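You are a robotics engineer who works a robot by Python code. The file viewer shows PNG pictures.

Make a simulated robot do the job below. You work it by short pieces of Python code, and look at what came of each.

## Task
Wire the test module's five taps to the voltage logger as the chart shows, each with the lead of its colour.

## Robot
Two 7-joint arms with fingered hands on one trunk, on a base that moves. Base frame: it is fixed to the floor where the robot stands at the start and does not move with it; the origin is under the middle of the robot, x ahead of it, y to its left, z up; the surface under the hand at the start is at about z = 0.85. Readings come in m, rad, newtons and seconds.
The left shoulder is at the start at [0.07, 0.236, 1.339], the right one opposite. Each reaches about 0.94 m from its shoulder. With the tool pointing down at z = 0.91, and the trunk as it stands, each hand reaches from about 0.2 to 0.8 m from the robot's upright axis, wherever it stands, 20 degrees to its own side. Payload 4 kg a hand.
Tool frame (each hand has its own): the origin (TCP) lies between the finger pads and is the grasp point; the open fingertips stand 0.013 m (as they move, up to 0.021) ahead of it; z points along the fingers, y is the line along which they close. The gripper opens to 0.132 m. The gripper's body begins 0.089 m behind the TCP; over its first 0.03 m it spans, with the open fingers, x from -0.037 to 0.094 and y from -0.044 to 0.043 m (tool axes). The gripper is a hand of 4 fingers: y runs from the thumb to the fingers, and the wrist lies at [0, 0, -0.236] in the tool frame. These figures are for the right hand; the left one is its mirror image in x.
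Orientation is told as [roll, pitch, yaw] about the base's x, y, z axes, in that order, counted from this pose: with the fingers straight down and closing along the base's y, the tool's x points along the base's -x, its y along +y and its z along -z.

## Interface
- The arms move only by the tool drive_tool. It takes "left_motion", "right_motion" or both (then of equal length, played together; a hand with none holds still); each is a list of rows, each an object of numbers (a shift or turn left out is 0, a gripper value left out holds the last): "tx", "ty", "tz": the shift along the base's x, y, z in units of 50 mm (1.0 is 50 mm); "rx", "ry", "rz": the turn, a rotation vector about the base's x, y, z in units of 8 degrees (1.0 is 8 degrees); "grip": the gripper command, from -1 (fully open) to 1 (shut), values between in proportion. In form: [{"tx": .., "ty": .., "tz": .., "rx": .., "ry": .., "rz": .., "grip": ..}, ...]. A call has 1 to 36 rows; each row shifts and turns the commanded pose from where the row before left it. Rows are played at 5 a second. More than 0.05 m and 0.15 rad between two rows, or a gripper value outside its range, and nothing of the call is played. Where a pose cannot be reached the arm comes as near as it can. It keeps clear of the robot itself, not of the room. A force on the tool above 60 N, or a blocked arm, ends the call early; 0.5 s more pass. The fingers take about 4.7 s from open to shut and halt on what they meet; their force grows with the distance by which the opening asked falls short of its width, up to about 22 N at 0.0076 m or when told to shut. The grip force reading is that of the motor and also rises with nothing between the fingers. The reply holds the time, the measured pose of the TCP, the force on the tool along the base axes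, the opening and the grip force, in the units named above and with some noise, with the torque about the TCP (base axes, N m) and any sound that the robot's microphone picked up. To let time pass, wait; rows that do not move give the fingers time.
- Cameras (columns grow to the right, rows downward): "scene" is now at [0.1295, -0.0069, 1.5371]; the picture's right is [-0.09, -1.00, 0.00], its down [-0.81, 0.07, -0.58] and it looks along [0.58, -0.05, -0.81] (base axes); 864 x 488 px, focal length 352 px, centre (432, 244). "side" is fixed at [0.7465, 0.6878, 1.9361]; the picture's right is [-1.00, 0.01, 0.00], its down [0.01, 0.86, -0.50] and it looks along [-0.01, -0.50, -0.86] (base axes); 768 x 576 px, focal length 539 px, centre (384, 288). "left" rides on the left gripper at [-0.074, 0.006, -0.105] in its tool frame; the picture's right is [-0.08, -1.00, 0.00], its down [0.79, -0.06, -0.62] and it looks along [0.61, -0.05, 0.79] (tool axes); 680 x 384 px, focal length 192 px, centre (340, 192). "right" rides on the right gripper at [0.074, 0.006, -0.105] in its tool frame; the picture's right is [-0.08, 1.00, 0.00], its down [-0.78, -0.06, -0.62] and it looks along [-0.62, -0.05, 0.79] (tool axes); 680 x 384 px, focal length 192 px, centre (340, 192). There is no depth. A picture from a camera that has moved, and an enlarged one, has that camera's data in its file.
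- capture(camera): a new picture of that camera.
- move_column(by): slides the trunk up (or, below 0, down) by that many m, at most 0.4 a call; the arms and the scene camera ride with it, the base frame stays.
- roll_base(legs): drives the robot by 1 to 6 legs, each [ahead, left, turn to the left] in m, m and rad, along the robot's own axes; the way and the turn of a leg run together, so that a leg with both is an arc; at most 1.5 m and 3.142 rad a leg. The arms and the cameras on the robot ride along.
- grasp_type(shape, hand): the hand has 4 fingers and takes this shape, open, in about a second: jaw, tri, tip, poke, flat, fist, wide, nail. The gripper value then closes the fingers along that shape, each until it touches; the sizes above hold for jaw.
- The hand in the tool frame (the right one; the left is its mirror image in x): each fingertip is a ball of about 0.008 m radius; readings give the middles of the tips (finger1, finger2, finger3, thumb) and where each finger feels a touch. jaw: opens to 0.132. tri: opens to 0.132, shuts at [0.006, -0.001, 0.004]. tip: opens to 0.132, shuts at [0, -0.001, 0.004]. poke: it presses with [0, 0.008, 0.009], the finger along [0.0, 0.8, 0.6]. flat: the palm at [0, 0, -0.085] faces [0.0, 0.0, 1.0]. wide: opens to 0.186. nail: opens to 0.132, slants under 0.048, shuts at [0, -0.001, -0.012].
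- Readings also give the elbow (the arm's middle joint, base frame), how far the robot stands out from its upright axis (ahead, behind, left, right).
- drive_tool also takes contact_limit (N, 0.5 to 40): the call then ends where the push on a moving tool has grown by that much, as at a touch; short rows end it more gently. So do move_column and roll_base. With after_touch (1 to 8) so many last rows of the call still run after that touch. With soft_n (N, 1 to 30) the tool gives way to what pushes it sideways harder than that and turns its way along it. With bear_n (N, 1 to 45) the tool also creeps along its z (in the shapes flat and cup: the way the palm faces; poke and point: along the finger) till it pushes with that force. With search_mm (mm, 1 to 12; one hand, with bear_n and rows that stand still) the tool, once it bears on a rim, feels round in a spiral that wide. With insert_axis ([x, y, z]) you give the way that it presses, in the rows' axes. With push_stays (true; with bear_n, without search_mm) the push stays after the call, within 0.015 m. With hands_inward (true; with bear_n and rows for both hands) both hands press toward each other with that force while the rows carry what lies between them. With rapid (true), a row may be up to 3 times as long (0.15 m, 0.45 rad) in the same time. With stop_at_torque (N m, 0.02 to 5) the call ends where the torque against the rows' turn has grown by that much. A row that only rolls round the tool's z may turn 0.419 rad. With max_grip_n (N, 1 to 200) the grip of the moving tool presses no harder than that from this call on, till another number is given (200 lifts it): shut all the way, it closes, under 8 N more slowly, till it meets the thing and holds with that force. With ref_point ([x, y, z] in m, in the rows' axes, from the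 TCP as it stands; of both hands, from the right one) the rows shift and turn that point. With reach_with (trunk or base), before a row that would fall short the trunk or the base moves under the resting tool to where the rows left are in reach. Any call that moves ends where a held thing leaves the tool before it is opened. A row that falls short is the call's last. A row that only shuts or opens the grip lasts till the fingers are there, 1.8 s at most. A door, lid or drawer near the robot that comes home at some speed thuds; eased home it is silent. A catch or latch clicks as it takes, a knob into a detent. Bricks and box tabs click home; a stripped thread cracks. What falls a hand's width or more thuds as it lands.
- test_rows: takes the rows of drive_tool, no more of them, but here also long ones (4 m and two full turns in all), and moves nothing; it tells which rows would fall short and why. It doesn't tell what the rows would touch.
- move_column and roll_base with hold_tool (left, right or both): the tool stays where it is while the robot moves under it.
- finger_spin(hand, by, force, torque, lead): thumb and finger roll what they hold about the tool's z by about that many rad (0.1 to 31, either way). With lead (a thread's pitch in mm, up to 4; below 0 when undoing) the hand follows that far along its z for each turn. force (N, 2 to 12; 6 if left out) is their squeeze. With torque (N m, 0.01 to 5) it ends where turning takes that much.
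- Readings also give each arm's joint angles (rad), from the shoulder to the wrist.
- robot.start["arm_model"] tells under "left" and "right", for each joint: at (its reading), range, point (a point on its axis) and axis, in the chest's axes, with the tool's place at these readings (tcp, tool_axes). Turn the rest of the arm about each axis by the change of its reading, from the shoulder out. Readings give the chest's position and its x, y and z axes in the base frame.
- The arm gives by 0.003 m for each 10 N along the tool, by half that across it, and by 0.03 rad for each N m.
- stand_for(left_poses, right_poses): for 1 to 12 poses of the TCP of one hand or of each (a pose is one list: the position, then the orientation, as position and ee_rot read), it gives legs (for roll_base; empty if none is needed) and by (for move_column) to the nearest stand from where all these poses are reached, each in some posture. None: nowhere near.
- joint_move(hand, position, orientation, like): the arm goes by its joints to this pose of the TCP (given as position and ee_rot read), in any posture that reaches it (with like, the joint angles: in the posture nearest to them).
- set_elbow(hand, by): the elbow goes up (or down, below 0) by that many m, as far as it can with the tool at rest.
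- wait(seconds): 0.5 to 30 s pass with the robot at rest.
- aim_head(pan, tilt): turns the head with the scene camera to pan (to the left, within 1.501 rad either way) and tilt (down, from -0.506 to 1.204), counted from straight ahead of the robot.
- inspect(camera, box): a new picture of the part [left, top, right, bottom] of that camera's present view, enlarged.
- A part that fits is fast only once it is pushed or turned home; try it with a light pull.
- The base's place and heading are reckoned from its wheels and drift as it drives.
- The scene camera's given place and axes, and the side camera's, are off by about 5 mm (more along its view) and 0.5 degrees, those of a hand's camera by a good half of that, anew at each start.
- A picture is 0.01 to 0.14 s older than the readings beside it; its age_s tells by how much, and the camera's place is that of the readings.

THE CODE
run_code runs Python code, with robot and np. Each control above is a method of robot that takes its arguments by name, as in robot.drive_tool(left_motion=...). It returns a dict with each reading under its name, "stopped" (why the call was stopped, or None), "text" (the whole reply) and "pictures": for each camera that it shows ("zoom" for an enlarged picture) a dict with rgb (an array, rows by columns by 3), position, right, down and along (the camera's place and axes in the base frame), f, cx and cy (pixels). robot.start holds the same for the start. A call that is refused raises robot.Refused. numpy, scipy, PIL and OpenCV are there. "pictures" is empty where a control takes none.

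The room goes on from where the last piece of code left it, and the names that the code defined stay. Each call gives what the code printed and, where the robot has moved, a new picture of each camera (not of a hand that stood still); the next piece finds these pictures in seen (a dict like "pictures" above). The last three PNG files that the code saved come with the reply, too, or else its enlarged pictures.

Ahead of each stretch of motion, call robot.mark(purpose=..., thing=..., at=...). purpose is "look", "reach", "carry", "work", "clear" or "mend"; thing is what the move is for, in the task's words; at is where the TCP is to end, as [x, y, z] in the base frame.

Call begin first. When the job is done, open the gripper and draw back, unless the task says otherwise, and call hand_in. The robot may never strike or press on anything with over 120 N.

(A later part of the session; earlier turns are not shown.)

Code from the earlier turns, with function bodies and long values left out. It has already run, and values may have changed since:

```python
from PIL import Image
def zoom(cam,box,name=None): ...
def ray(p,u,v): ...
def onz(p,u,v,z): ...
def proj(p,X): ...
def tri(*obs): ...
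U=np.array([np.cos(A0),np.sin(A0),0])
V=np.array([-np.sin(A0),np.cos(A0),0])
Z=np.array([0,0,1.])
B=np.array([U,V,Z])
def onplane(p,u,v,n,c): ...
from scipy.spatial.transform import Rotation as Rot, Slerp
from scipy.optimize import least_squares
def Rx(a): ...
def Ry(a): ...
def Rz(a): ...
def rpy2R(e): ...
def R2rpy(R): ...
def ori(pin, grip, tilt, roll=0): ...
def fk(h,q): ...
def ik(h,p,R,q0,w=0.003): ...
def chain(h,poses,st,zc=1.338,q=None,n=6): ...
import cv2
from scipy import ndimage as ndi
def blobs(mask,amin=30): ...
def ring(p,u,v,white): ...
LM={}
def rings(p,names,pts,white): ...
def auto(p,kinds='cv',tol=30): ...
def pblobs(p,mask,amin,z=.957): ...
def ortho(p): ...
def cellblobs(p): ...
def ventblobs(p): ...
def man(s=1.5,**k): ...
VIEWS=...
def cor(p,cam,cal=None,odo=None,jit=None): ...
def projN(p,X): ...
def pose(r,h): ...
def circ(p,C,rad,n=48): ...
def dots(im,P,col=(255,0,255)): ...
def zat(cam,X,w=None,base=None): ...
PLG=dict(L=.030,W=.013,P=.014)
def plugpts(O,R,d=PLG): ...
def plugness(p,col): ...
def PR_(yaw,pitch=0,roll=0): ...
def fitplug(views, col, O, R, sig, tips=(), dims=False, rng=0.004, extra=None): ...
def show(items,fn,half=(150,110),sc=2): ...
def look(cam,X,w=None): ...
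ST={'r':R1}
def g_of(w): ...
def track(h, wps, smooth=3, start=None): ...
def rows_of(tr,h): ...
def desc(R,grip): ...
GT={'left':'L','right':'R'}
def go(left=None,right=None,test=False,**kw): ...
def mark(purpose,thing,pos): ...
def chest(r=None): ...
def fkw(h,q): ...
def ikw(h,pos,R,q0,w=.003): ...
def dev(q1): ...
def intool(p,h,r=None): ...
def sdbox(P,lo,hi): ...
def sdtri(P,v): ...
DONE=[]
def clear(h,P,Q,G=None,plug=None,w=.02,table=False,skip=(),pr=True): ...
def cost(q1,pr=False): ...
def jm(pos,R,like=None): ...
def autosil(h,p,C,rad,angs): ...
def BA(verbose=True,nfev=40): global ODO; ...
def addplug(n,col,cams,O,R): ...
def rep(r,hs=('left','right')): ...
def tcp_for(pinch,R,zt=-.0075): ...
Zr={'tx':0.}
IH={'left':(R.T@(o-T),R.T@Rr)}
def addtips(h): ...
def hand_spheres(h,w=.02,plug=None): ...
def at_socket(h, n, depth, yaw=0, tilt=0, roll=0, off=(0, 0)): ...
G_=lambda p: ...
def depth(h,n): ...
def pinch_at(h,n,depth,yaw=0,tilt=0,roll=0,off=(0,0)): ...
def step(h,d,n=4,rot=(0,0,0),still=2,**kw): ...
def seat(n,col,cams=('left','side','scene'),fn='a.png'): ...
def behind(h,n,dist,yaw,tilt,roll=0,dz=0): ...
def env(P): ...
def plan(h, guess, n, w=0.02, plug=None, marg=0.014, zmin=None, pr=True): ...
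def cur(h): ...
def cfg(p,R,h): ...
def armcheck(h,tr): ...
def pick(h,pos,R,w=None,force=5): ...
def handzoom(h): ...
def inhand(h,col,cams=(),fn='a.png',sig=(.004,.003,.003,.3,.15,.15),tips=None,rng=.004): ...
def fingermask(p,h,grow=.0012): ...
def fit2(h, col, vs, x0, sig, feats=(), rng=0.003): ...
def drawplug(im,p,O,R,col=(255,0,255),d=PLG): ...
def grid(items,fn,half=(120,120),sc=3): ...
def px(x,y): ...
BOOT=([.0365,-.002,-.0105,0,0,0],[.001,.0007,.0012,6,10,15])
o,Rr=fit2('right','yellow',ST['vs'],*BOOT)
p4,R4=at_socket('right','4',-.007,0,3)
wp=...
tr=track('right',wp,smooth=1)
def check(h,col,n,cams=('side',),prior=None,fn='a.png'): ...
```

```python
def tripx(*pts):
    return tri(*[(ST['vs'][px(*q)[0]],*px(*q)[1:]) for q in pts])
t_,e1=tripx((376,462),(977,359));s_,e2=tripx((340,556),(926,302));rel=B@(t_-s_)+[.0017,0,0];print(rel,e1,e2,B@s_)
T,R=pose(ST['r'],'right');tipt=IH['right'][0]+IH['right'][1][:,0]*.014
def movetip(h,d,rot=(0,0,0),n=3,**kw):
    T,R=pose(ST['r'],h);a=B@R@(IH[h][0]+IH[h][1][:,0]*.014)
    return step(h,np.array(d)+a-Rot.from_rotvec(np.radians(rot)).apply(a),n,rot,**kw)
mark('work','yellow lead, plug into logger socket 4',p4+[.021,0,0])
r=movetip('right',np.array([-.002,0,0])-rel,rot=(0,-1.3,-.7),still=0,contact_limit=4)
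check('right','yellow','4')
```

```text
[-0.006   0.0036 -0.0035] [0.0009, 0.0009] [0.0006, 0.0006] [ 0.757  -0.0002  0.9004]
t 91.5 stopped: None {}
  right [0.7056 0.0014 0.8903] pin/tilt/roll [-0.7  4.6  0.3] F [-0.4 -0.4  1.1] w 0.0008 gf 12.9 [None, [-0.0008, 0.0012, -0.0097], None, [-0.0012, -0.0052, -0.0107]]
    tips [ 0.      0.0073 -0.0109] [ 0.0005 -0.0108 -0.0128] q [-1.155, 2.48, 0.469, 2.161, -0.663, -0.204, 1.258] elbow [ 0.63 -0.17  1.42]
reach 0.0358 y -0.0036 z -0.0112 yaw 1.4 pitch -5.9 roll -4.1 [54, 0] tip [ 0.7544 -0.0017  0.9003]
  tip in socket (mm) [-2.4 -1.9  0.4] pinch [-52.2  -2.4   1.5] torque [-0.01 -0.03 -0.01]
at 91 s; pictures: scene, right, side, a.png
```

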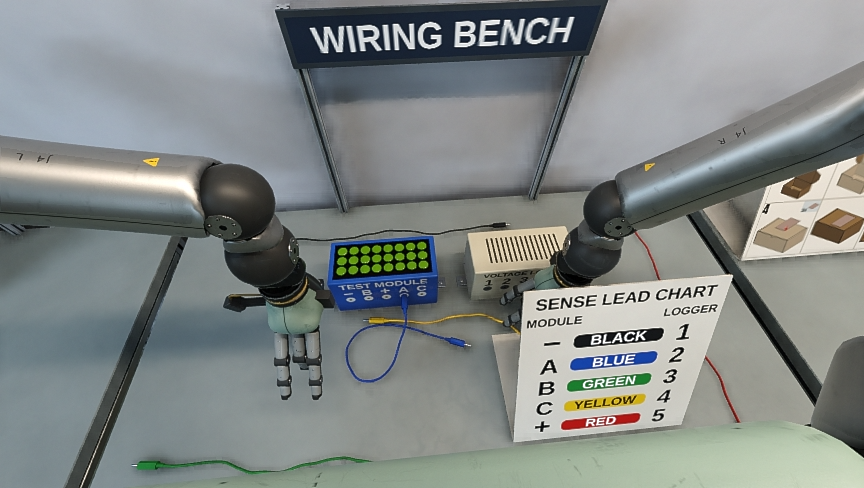

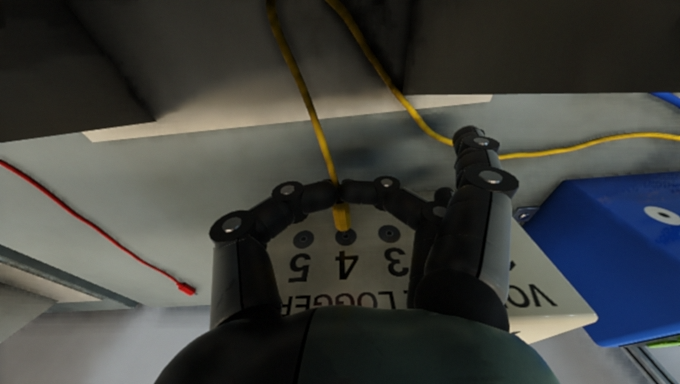

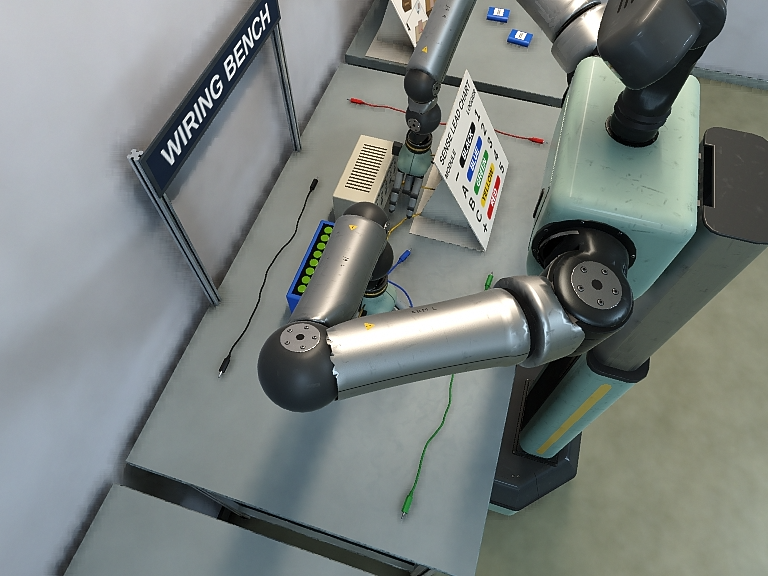

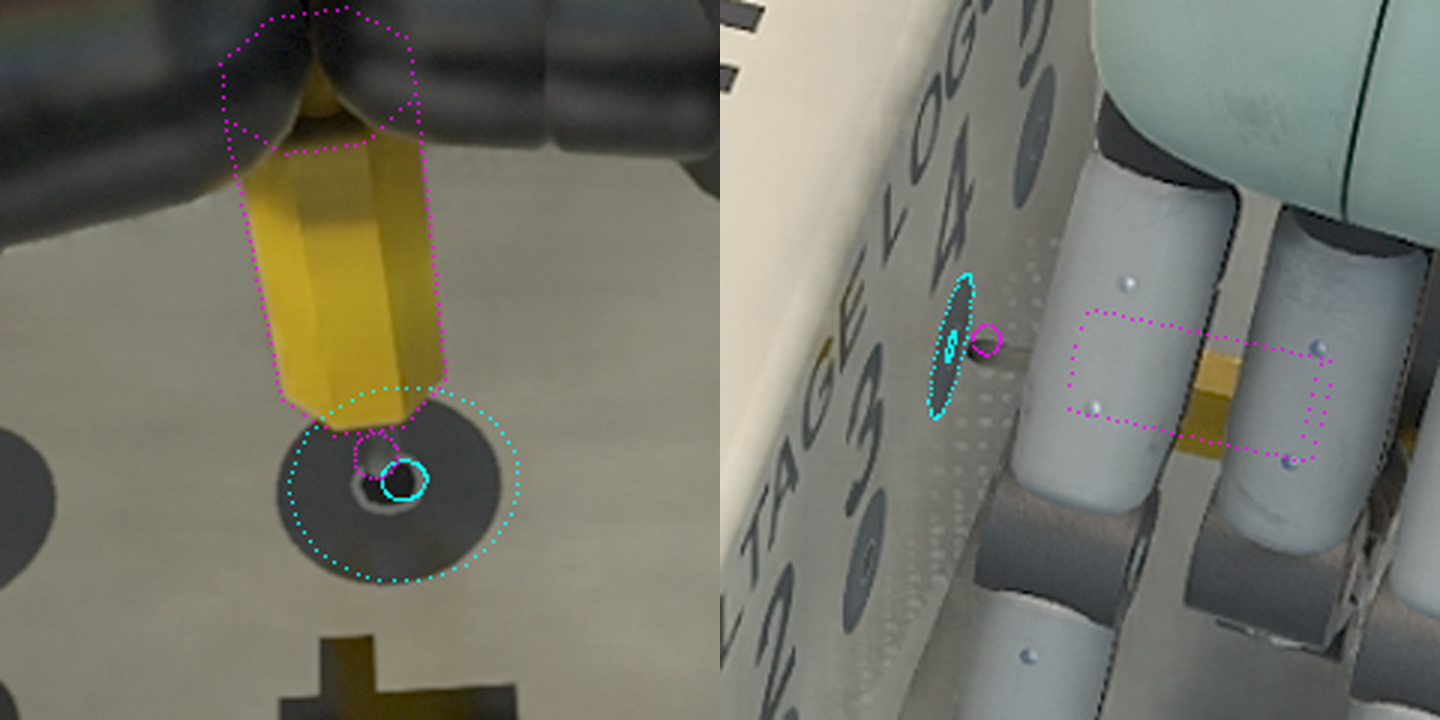

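```python
t_,e1=tripx((377,460),(984,352));s_,e2=tripx((388,486),(951,347));rel=B@(t_-s_)+[.0017,0,0];print(rel)
def row(d,rot=(0,0,0)): return dict(zip(['tx','ty','tz','rx','ry','rz'],map(float,np.r_[B.T@np.array(d,float)/.05,B.T@np.array(rot,float)/8])))
def press(h,rel,lim=17):
    rows=[row([(-rel[0]-.0005)/2,-rel[1]/2,-rel[2]/2])]*2+[row([.002,0,0])]*6+[row([.0015,0,0])]*8+[Zr]*2
    r=robot.drive_tool(**{h+'_motion':rows},contact_limit=lim);rep(r,[h]);return r
r=press('right',rel);check('right','yellow','4')
```

```text
[-0.0024 -0.0005  0.0002]
t 95.1 stopped: stopped in row 15 (right hand): the force on the tool changed by as much as was asked; the commanded pose now lies on the row's line, as far along as the tool got {}
  right [0.7172 0.0016 0.8901] pin/tilt/roll [-0.5  4.1  0.3] F [-4.1 -0.1  1.8] w 0.0 gf 5.4 [None, [-0.0005, 0.0025, -0.0089], None, [-0.0026, -0.0053, -0.0089]]
    tips [ 0.      0.0073 -0.0109] [ 0.0005 -0.0108 -0.0128] q [-1.161, 2.496, 0.48, 2.117, -0.665, -0.162, 1.248] elbow [ 0.64 -0.17  1.42]
reach 0.0358 y -0.0037 z -0.0111 yaw 2.0 pitch -0.2 roll -11.7 [59, 0] tip [ 0.766  -0.0008  0.9045]
  tip in socket (mm) [ 9.2 -1.   4.6] pinch [-40.4  -2.3   1.2] torque [-0.02 -0.09 -0.05]
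at 95 s; pictures: scene, right, side, a.png
```

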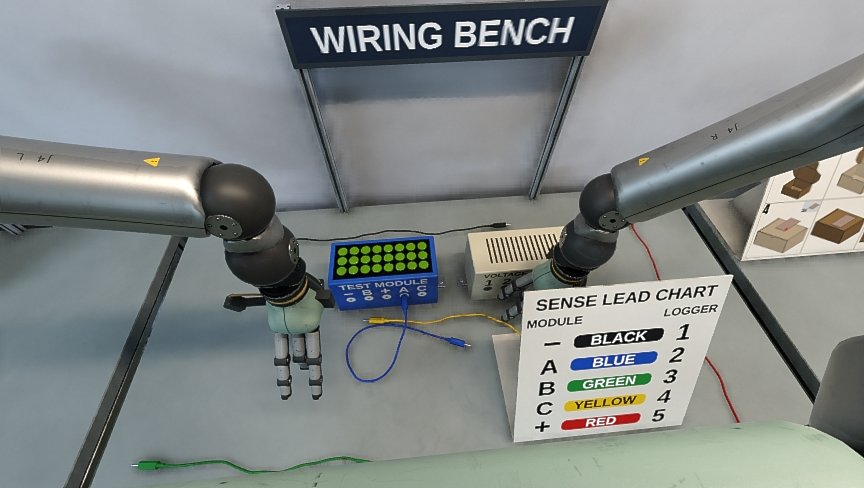

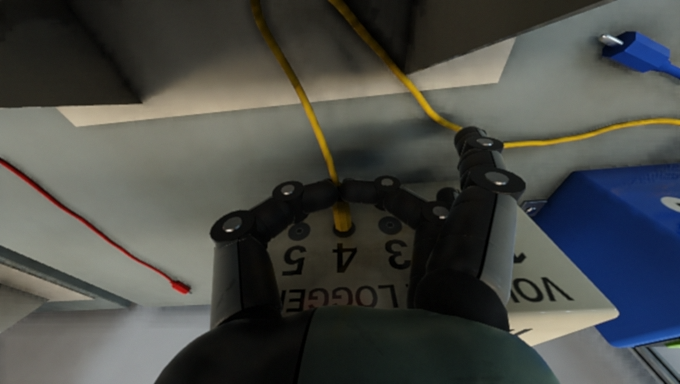

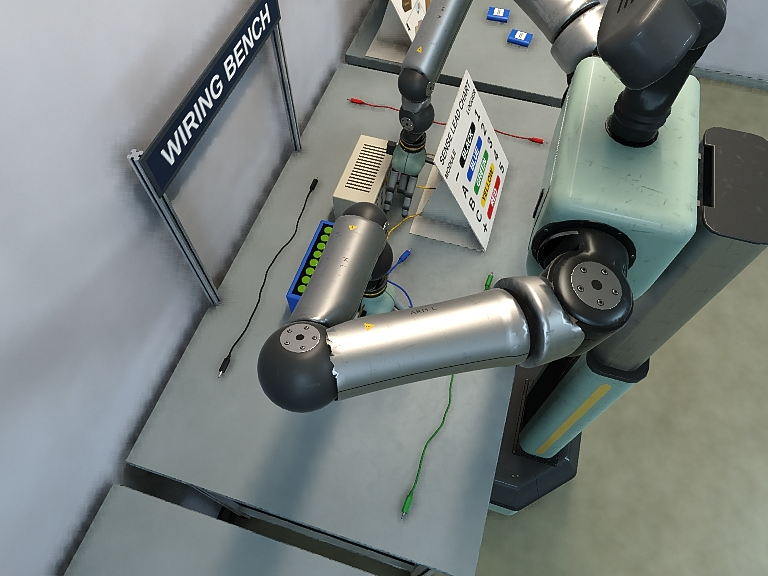

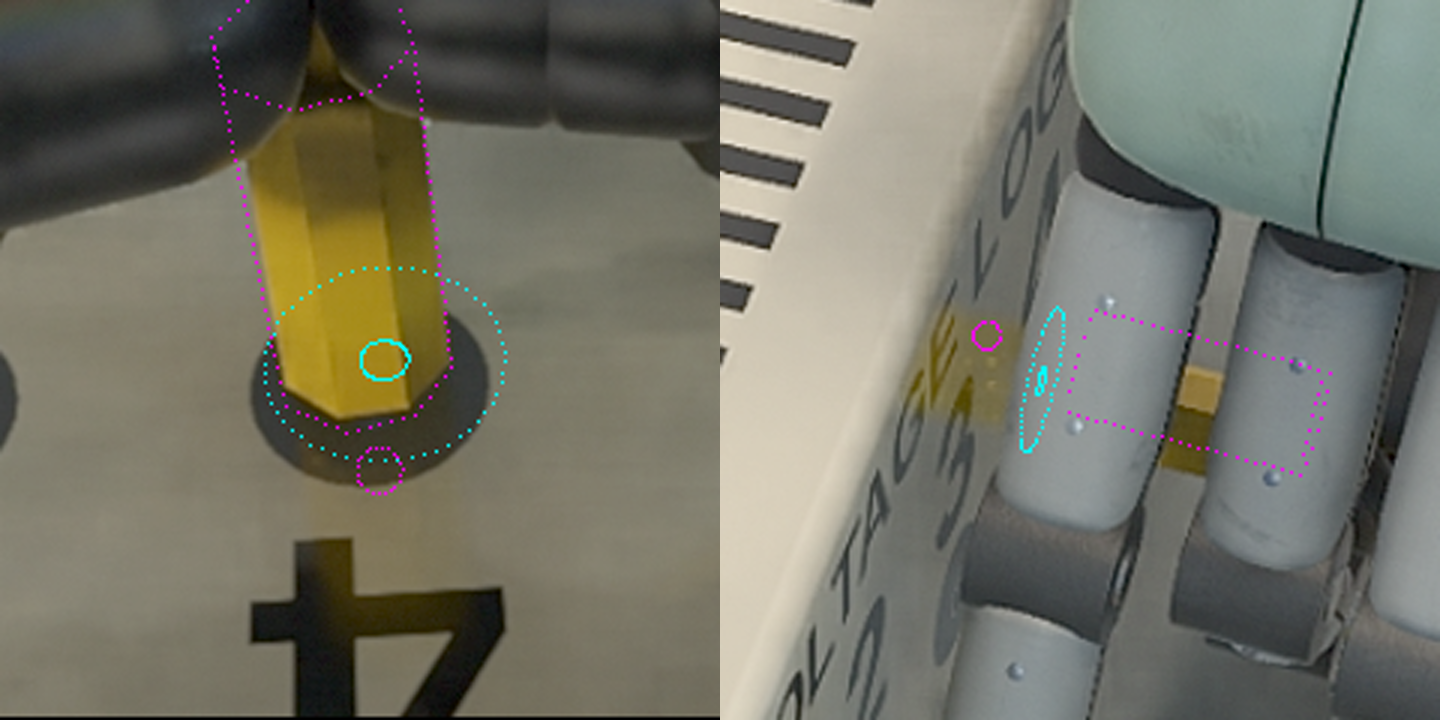

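```python
rows=[{**row([.001,0,.0003]),'grip':1.}]+[row([.0015,0,0])]*10+[Zr]*2
r=robot.drive_tool(right_motion=rows,contact_limit=21,max_grip_n=13);rep(r,['right']);print(r['right_torque'],r['right_fingertips'])
a_=handzoom('right');Image.fromarray(G_(a_)).save('a.png')
```

```text
t 98.0 stopped: None {'left_mean force': [0.02, -0.17, -0.12], 'right_mean force': [-23.1, 7.11, 2.89], 'heard': 'snap'}
  right [0.7218 0.0016 0.8902] pin/tilt/roll [-0.4  3.7  0.2] F [-24.9  -1.3   2.8] w 0.0006 gf 12.9 [None, [-0.0026, 0.0036, -0.0094], None, [-0.0048, -0.0053, -0.0072]]
    tips [ 0.      0.0073 -0.0109] [ 0.0005 -0.0108 -0.0128] q [-1.159, 2.519, 0.471, 2.087, -0.653, -0.127, 1.248] elbow [ 0.64 -0.16  1.43]
[-0.05, -0.17, -0.09] [[0.0225, 0.0801, 0.0022], [0.0, 0.0073, -0.0109], [-0.0237, 0.0802, 0.0029], [0.0005, -0.0108, -0.0128]]
at 98 s; pictures: scene, right, side, a.png
```

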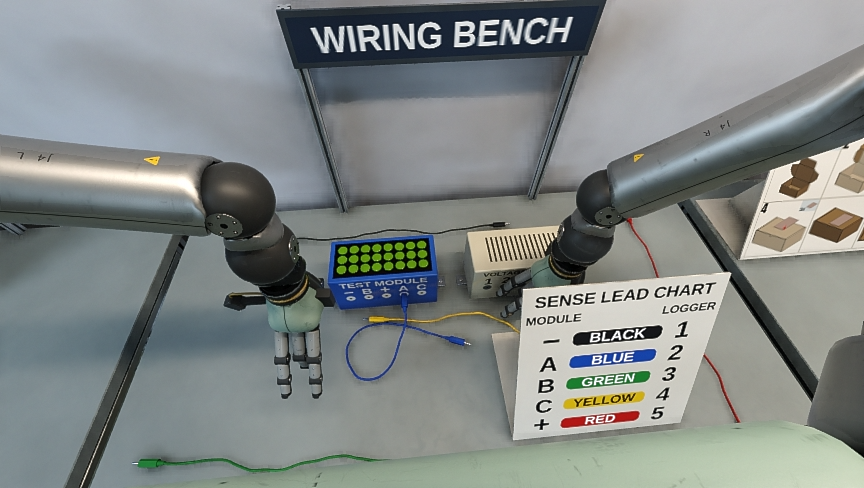

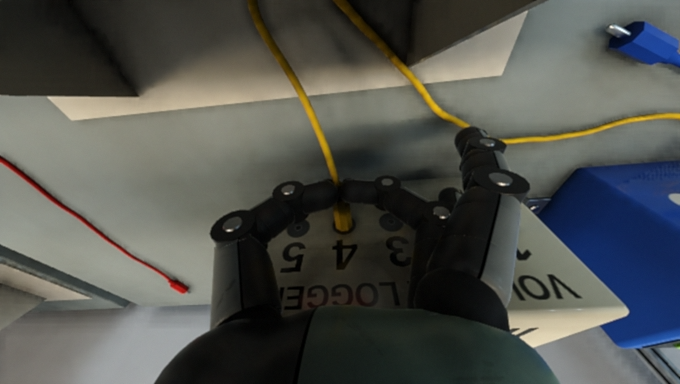

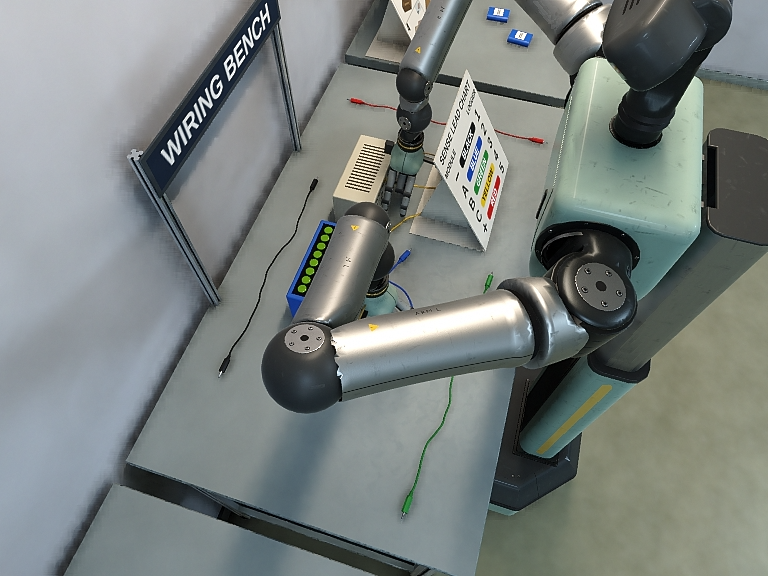

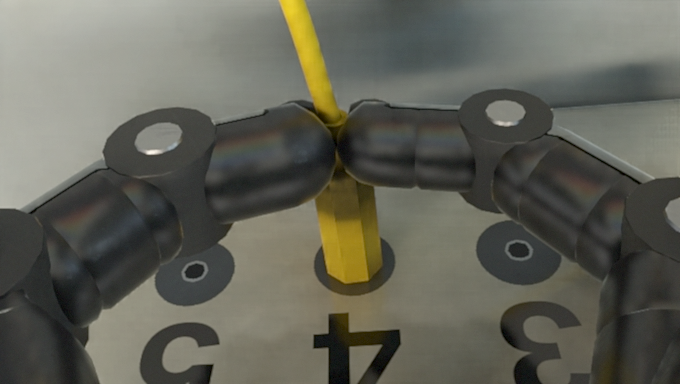

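```python
def pull(h,what):
    F=B@np.array(ST['r'].get(h+'_mean force') if not ST['r']['stopped'] else ST['r'][h+'_contact_force'])
    mark('work',what+', light pull',B@pose(ST['r'],h)[0]-[.001,0,0])
    r=step(h,[(F[0]-4)*.00056,0,0],4);F=B@np.array(r[h+'_mean force']);print('pull',F);return F[0]
f_=pull('right','yellow lead, plug in logger socket 4')
it=addplug('R2','red',['side'],B.T@np.array([.404,-.293,.856]),PR_(180));show(it,'a.png',(120,120),2);VIEWS.pop()
for q0 in ([1.7,1.8,-2.37,2.,-1.3,-.25,-2.8],[1.7,1.6,-1.9,2.,-1.,0,-2.8],[2.6,1.4,-2.5,2.,-1.,0,-2.8],[-.9,1.6,.2,2,-1.2,-.1,-2.7],[-.5,1.5,.8,2,-.8,-.1,-2.7],[.6,1.5,-.8,2,-1,-.1,-2.7]):
    q,e=ikw('right',[.44,-.293,.848],ori(180,'L',2),np.array(q0));print(np.round(q,2),round(e,4),fkw('right',q)[2][3])
```

```text
t 99.5 stopped: None {'left_mean force': [0.3, -0.01, 0.11], 'right_mean force': [0.48, -0.2, 0.65]}
  right [0.7208 0.0022 0.8912] pin/tilt/roll [-0.6  4.5  0.3] F [1.4 0.7 1.1] w 0.0005 gf 5.2 [None, [-0.0009, 0.0017, -0.0088], None, [-0.0011, -0.0048, -0.0089]]
    tips [ 0.      0.0073 -0.0109] [ 0.0005 -0.0108 -0.0128] q [-1.147, 2.506, 0.466, 2.119, -0.651, -0.162, 1.255] elbow [ 0.64 -0.17  1.43]
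pull [ 0.5184 -0.041   0.65  ]
red front [ 0.4064 -0.2978  0.8561] yaw -179.8 pitch 0.0 roll -0.3 [61] 
[ 0.08  1.93 -1.31  2.07 -0.36 -0.1  -3.  ] 0.0006 [ 0.3627 -0.3093  1.4293]
[ 0.08  1.93 -1.31  2.07 -0.36 -0.1  -3.  ] 0.0005 [ 0.363  -0.3093  1.4294]
[ 0.09  1.93 -1.31  2.07 -0.37 -0.1  -3.  ] 0.0008 [ 0.3622 -0.3094  1.4292]
[-1.15  1.04  0.77  2.08 -1.42 -0.45 -3.  ] 0.0516 [ 0.2298 -0.2856  1.25  ]
[-1.15  1.04  0.77  2.08 -1.42 -0.45 -3.  ] 0.0516 [ 0.2298 -0.2856  1.25  ]
[ 0.07  1.94 -1.31  2.06 -0.36 -0.1  -3.  ] 0.0002 [ 0.364  -0.3092  1.4298]
at 100 s; pictures: scene, side, a.png
```

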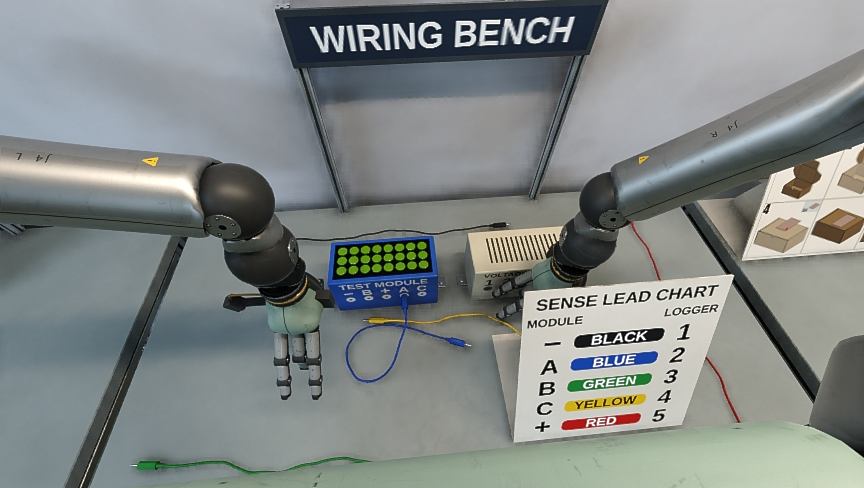

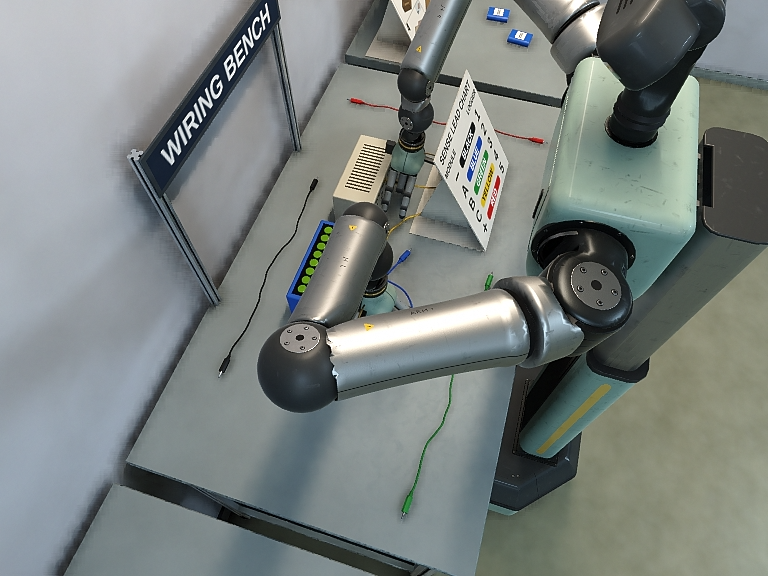

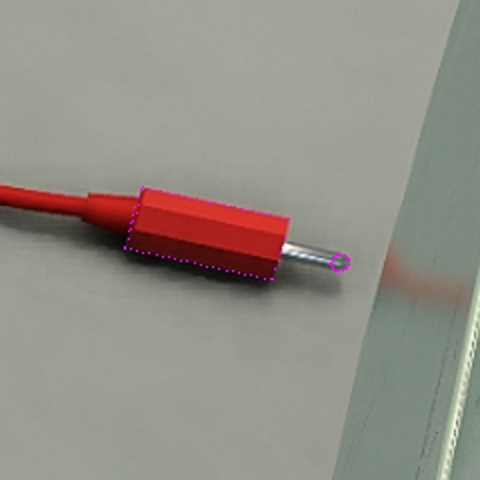

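```python
r=step('right',[-.002,0,0],2);print(B@np.array(r['right_mean force']))
DONE.append('4')
c=cur('right')
wp=plan('right',[[c[0],c[1],c[2]+.016,*c[3:]],[.715,-.05,.92,0,-3,0],[.715,-.15,.93,0,-5,0],[.74,-.29,.97,0,0,0]],16,w=.016)
for dz in (0,-.04,-.06,-.08,-.1):
    q,e=ikw('right',[.932,-.2955,.847-dz],ori(0,'L',0),np.array([1.6,.7,-2.4,1,-.7,.4,.6]));print(dz,np.round(q,2),round(e,4))
```

```text
t 100.8 stopped: None {'left_mean force': [-0.63, -0.09, -0.06], 'right_mean force': [3.55, -0.92, 1.38]}
  right [0.7204 0.0019 0.8932] pin/tilt/roll [-0.7  4.5  0.3] F [3.8 0.1 1.9] w 0.0 gf 10.5 [None, [-0.0017, 0.0012, -0.0074], None, [-0.0008, -0.0039, -0.007]]
    tips [ 0.      0.0073 -0.0109] [ 0.0005 -0.0108 -0.0128] q [-1.147, 2.505, 0.464, 2.126, -0.651, -0.166, 1.257] elbow [ 0.64 -0.17  1.43]
[3.6602 0.2284 1.38  ]
[[ 0.7204  0.0019  0.9092 -0.7     4.5     0.3     0.0051]
 [ 0.7117 -0.0211  0.9177  4.7601  3.8164  0.2913  0.0162]
 [ 0.7125 -0.0448  0.9242  6.4367  3.0105  0.2636  0.0144]
 [ 0.715  -0.0688  0.9303  7.3621  2.2027  0.2328  0.0143]
 [ 0.7186 -0.0929  0.9359  7.698   1.434   0.2005  0.0153]
 [ 0.722  -0.1172  0.9413  7.8294  0.7809  0.1715  0.0139]
 [ 0.7237 -0.1419  0.9459  7.8177  0.4451  0.148   0.0147]
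 [ 0.7247 -0.1667  0.9501  7.5659  0.3031  0.123   0.014 ]
 [ 0.7268 -0.1914  0.9542  6.6152  0.2163  0.0984  0.0145]
 [ 0.7298 -0.2161  0.9582  5.1482  0.1519  0.0737  0.0237]
 [ 0.7331 -0.2407  0.9621  3.5022  0.0978  0.0492  0.0406]
 [ 0.7365 -0.2654  0.9661  1.7662  0.0481  0.0246  0.0602]
 [ 0.74   -0.29    0.97    0.      0.      0.      0.0809]]
0 [ 1.32  0.49 -2.57  0.25 -0.75  0.9   0.32] 0.0093
-0.04 [ 1.41  0.5  -2.57  0.3  -0.86  0.91  0.24] 0.0038
-0.06 [ 1.46  0.51 -2.57  0.33 -0.92  0.9   0.2 ] 0.0019
-0.08 [ 1.52  0.53 -2.57  0.39 -0.96  0.88  0.18] 0.0009
-0.1 [ 1.58  0.55 -2.57  0.45 -1.    0.86  0.16] 0.0006
at 101 s; pictures: scene, side
```

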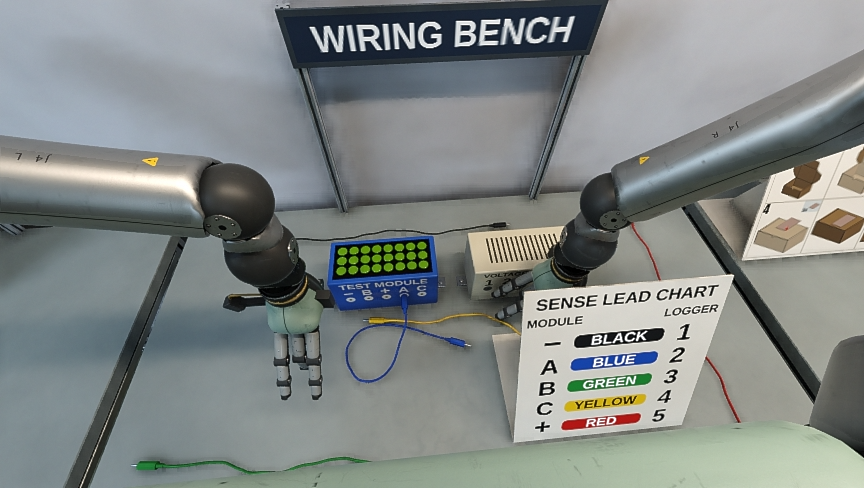

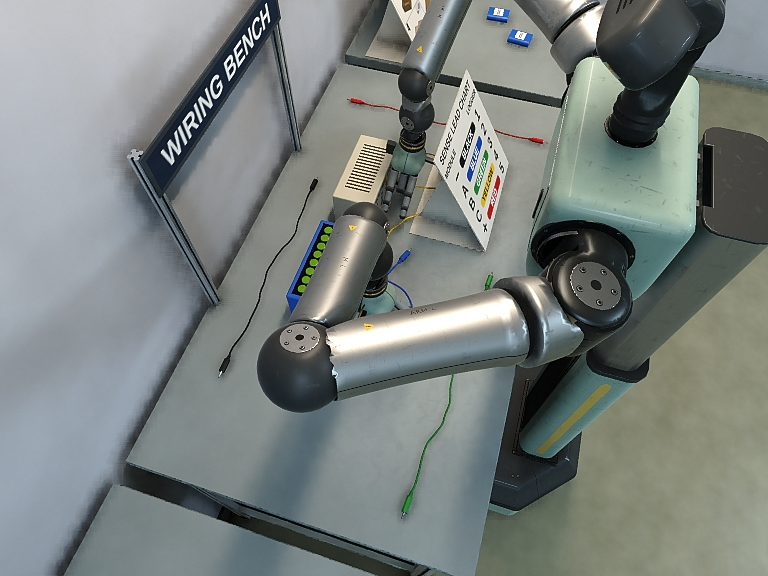

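```python
for g in 'LR':
    GT['right']=g;sx=-1 if g=='L' else 1;IH['right']=(np.array([sx*.0355,-.002,-.0105]),np.diag([sx,-sx,-1.]))
    for ro in (0,5,10,15,20):
        p_,R_=at_socket('right','5',.0145,0,3,ro*-sx)
        print(g,ro*-sx,clear('right',[B.T@p_],[R_],plug=IH['right'],skip=('pin','plug'),pr=False)['plug4'],clear('right',[B.T@p_],[R_],w=.014,pr=False)['plug4'])
GT['right']='L';c=cur('right');T,R=pose(ST['r'],'right')
wp=plan('right',[[c[0]-.002,c[1],c[2]+.018,*c[3:]],[.715,-.05,.925,5,0,0],[.722,-.15,.945,5,0,0],[.715,-.235,.95,0,0,0],[.66,-.31,.96,0,0,0]],18,w=.016)
tr=track('right',[(c[:3],R,.016,1),(np.array(c[:3])+[-.002,0,.018],R,None,3)]+wp,smooth=1)
clear('right',*tr);armcheck('right',tr);go(right=tr,test=True)
```

```text
L 0 (-0.0066, 'finger', 0) (-0.0074, 'finger', 0)
L 5 (-0.0038, 'finger', 0) (-0.0044, 'finger', 0)
L 10 (-0.0019, 'finger', 0) (-0.0025, 'finger', 0)
L 15 (0.0003, 'finger', 0) (-0.0006, 'finger', 0)
L 20 (0.0024, 'finger', 0) (0.0016, 'finger', 0)
R 0 (-0.0069, 'thumb', 0) (-0.0075, 'thumb', 0)
R -5 (-0.0042, 'thumb', 0) (-0.0047, 'thumb', 0)
R -10 (-0.0021, 'thumb', 0) (-0.0029, 'thumb', 0)
R -15 (0.0001, 'thumb', 0) (-0.0007, 'thumb', 0)
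R -20 (0.0023, 'thumb', 0) (0.0017, 'thumb', 0)
[[ 0.7184  0.0019  0.9112 -0.7     4.5     0.3     0.0071]
 [ 0.7129 -0.0241  0.9158  4.1498  3.1161  0.4705  0.0173]
 [ 0.7142 -0.0503  0.92    5.8477  1.656   0.6382  0.0188]
 [ 0.7166 -0.0765  0.924   6.8915  0.2451  0.804   0.0171]
 [ 0.7192 -0.1029  0.9277  7.3848 -1.0422  0.9658  0.0148]
 [ 0.72   -0.1297  0.9306  7.5367 -1.9415  1.1216  0.014 ]
 [ 0.7176 -0.157   0.9326  7.3214 -2.2857  1.2533  0.0168]
 [ 0.7134 -0.1841  0.9346  6.8646 -2.3788  1.3301  0.0155]
 [ 0.7058 -0.2104  0.9382  5.959  -2.1627  1.2448  0.0158]
 [ 0.6954 -0.2357  0.9431  4.6239 -1.7104  0.9927  0.019 ]
 [ 0.684  -0.2606  0.9485  3.1408 -1.1728  0.6842  0.0242]
 [ 0.6721 -0.2853  0.9542  1.5829 -0.5936  0.3469  0.0423]
 [ 0.66   -0.31    0.96    0.      0.      0.      0.0617]]
right clear {'logger': (0.0051, 'idle', 0), 'board': (0.0141, 'cam', 15), 'rib1': (0.0207, 'cam', 1), 'rib2': (0.0145, 'cam', 12), 'plug4': (0.0032, 'thumb', 0)}
arm clearance 0.022 ik err 0.000 [-0.39  2.07 -0.35  1.84 -0.71  0.27  0.4 ]
22 every row is in reach
right fingertips at the last pose, as now bent (base frame): [[0.535, -0.404, 0.962], [0.53, -0.493, 0.969], [0.579, -0.419, 0.962], [0.525, -0.51, 0.971]]
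at 101 s; pictures: scene, side
```

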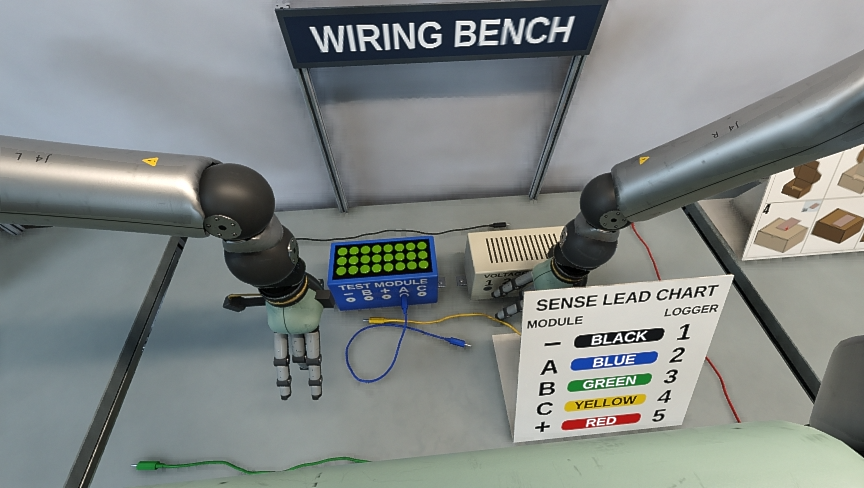

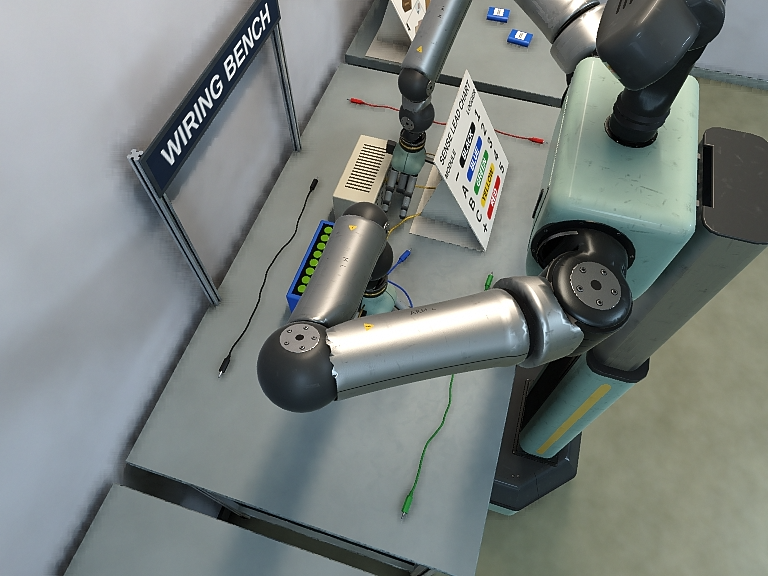

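```python
wp=plan('right',[[c[0]-.002,c[1],c[2]+.018,*c[3:]],[.715,-.05,.925,5,0,0],[.722,-.15,.94,5,0,0],[.705,-.25,.95,0,0,0],[.60,-.34,.96,0,0,0]],18,w=.016,pr=False)
tr=track('right',[(c[:3],R,.016,1),(np.array(c[:3])+[-.002,0,.018],R,None,3)]+wp,smooth=1)
b=clear('right',*tr)
mark('clear','yellow lead, plug in logger socket 4',[.60,-.34,.96])
r=go(right=tr)
it=seat('4','yellow',('side','scene'))
GT['right']='R'
qa=np.array(ST['r']['right_joint angles']);RR=ori(180,'R',0)
for pos in ([.44,-.32,.92],[.44,-.34,.95]):
  for q0 in ([1.7,1.8,-2.37,2.,-1.3,-.25,.2],[1.5,1.8,-2.4,2.,-1.,-.25,.2],[1.2,1.8,-2.2,2.,-.9,-.2,.2]):
    q1,e=ikw('right',pos,RR,np.array(q0));cost(q1,True)
    F=[fkw('right',qa+(q1-qa)*t) for t in np.linspace(0,1,41)]
    b=clear('right',[B.T@f[0] for f in F],[f[1] for f in F],w=.016,pr=False,table=True);print(b['board'],b['table'])
```

```text
right clear {'logger': (0.0051, 'idle', 0), 'board': (0.0151, 'cam', 14), 'rib1': (0.0207, 'cam', 1), 'rib2': (0.0137, 'cam', 11), 'plug4': (0.0032, 'thumb', 0)}
t 106.7 stopped: None {}
  right [ 0.5963 -0.3421  0.9571] pin/tilt/roll [-0.1 -0.2  0.1] F [ 0.3 -0.7 -1.2] w 0.0164 gf 0.0 None
    tips [ 0.0003  0.0164 -0.0113] [-0.0004 -0.0178 -0.0126] q [-0.056, 2.042, -0.719, 1.888, -0.709, 0.237, 0.26] elbow [ 0.4  -0.29  1.47]
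[ 1.65  2.23 -1.94  2.06 -1.32 -0.19 -0.18] dev 0.104 0.104 [ 0.44   -0.3199  0.92  ] [180.   0.  -0.]
(0.0412, 'idle', 0) (0.0727, 'finger', 40)
[ 1.45  2.19 -1.88  2.07 -1.17 -0.13 -0.15] dev 0.083 0.083 [ 0.44   -0.3199  0.92  ] [180.   0.  -0.]
(0.0412, 'idle', 0) (0.0727, 'finger', 40)
[ 1.21  2.15 -1.8   2.09 -1.01 -0.08 -0.1 ] dev 0.062 0.062 [ 0.44   -0.3199  0.92  ] [180.   0.  -0.]
(0.0412, 'idle', 0) (0.0727, 'finger', 40)
[ 1.66  2.24 -1.83  2.03 -1.42 -0.13 -0.21] dev 0.098 0.100 [ 0.44   -0.3399  0.95  ] [180.   0.  -0.]
(0.0412, 'idle', 0) (0.1027, 'finger', 40)
[ 1.44  2.21 -1.77  2.04 -1.27 -0.07 -0.18] dev 0.079 0.080 [ 0.44   -0.3399  0.95  ] [180.   0.  -0.]
(0.0412, 'idle', 0) (0.1027, 'finger', 40)
[ 1.2   2.18 -1.69  2.06 -1.09 -0.01 -0.14] dev 0.060 0.060 [ 0.44   -0.3399  0.95  ] [180.   0.  -0.]
(0.0412, 'idle', 0) (0.1027, 'finger', 40)
at 107 s; pictures: scene, right, side, a.png
```

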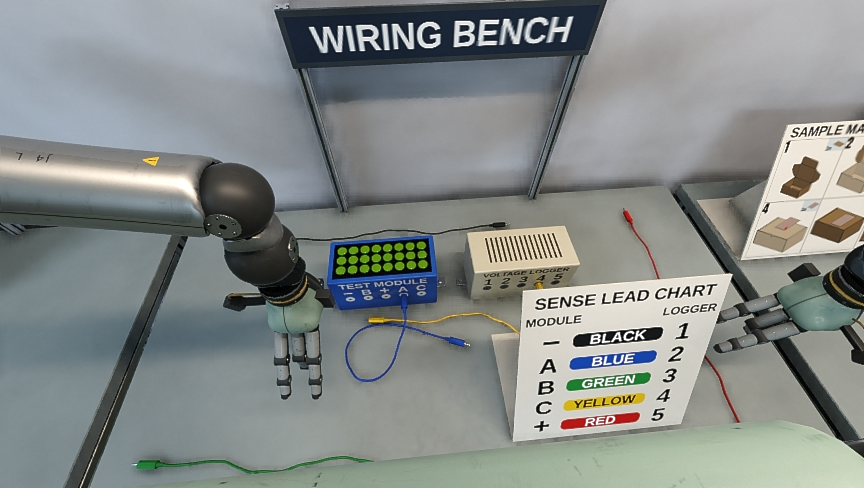

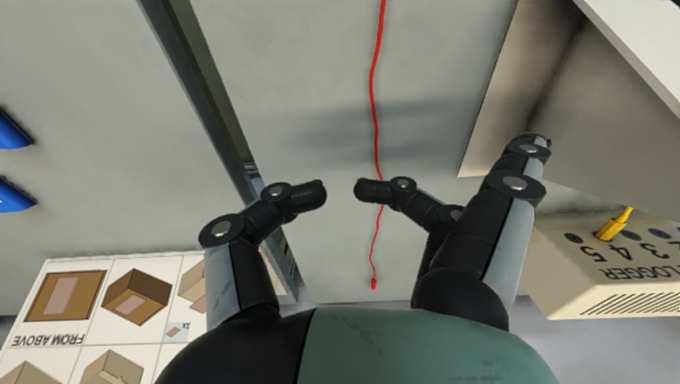

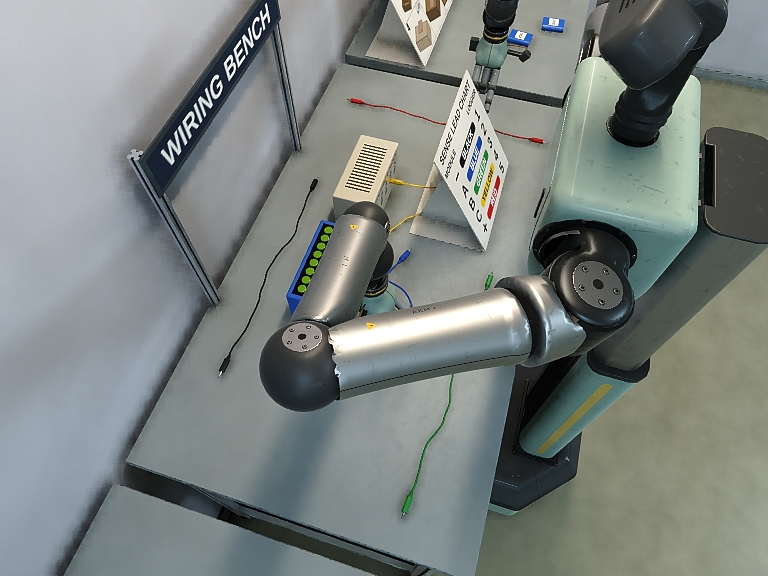

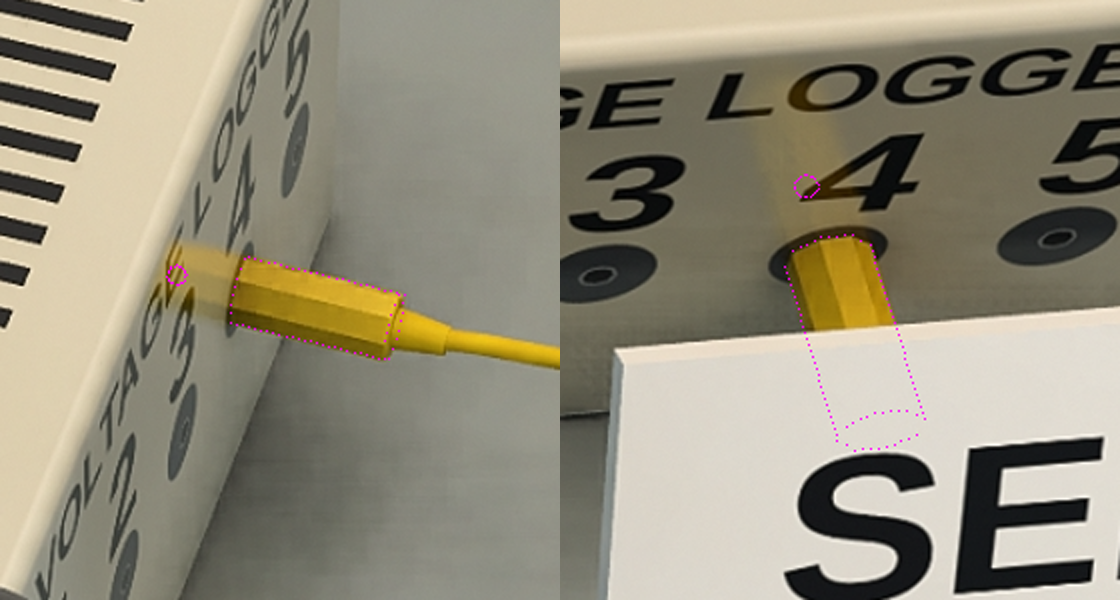

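```python
mark('reach','red lead, plug for the logger',[.443,-.298,.847])
pos=[.44,-.315,.905];q1,e=ikw('right',pos,RR,np.array([1.6,1.9,-2.3,2.,-1.2,-.2,.1]));print(q1)
if jm(pos,RR,q1):
    O=B.T@np.array([.4064,-.2978,.856]);p=look('right',O+U*.01,130);o,Rr=fitplug([p],'red',O,PR_(180),[.01,.01,.0003,.1,.01,.2]);show([(p,o,Rr)],'a.png',(200,190),2)
```

```text
[ 1.5699  2.1965 -1.9732  2.0606 -1.2112 -0.1865 -0.1676]
t 110.5 stopped: None {}
  left [0.6638 0.4276 0.9714] pin/tilt/roll [84.8  0.1  0.1] F [0.8 0.5 0.2] w 0.0885 gf 0.1 None
    tips [-0.0002  0.0527  0.0052] [-0.0003 -0.055   0.0039] q [1.766, 0.679, -1.99, 2.302, -1.251, -0.082, -0.086] elbow [0.65 0.7  1.38]
  right [ 0.4397 -0.3153  0.9045] pin/tilt/roll [179.8   0.2  -0.2] F [-0.9  1.4  0.6] w 0.0164 gf 0.0 None
    tips [ 0.0003  0.0164 -0.0113] [-0.0004 -0.0178 -0.0126] q [1.47, 2.18, -1.941, 2.07, -1.141, -0.164, -0.148] elbow [ 0.19 -0.28  1.34]
red front [ 0.4093 -0.2991  0.8559] yaw -179.9 pitch 0.3 roll 1.6 [87]
at 111 s; pictures: scene, right, side, a.png
```

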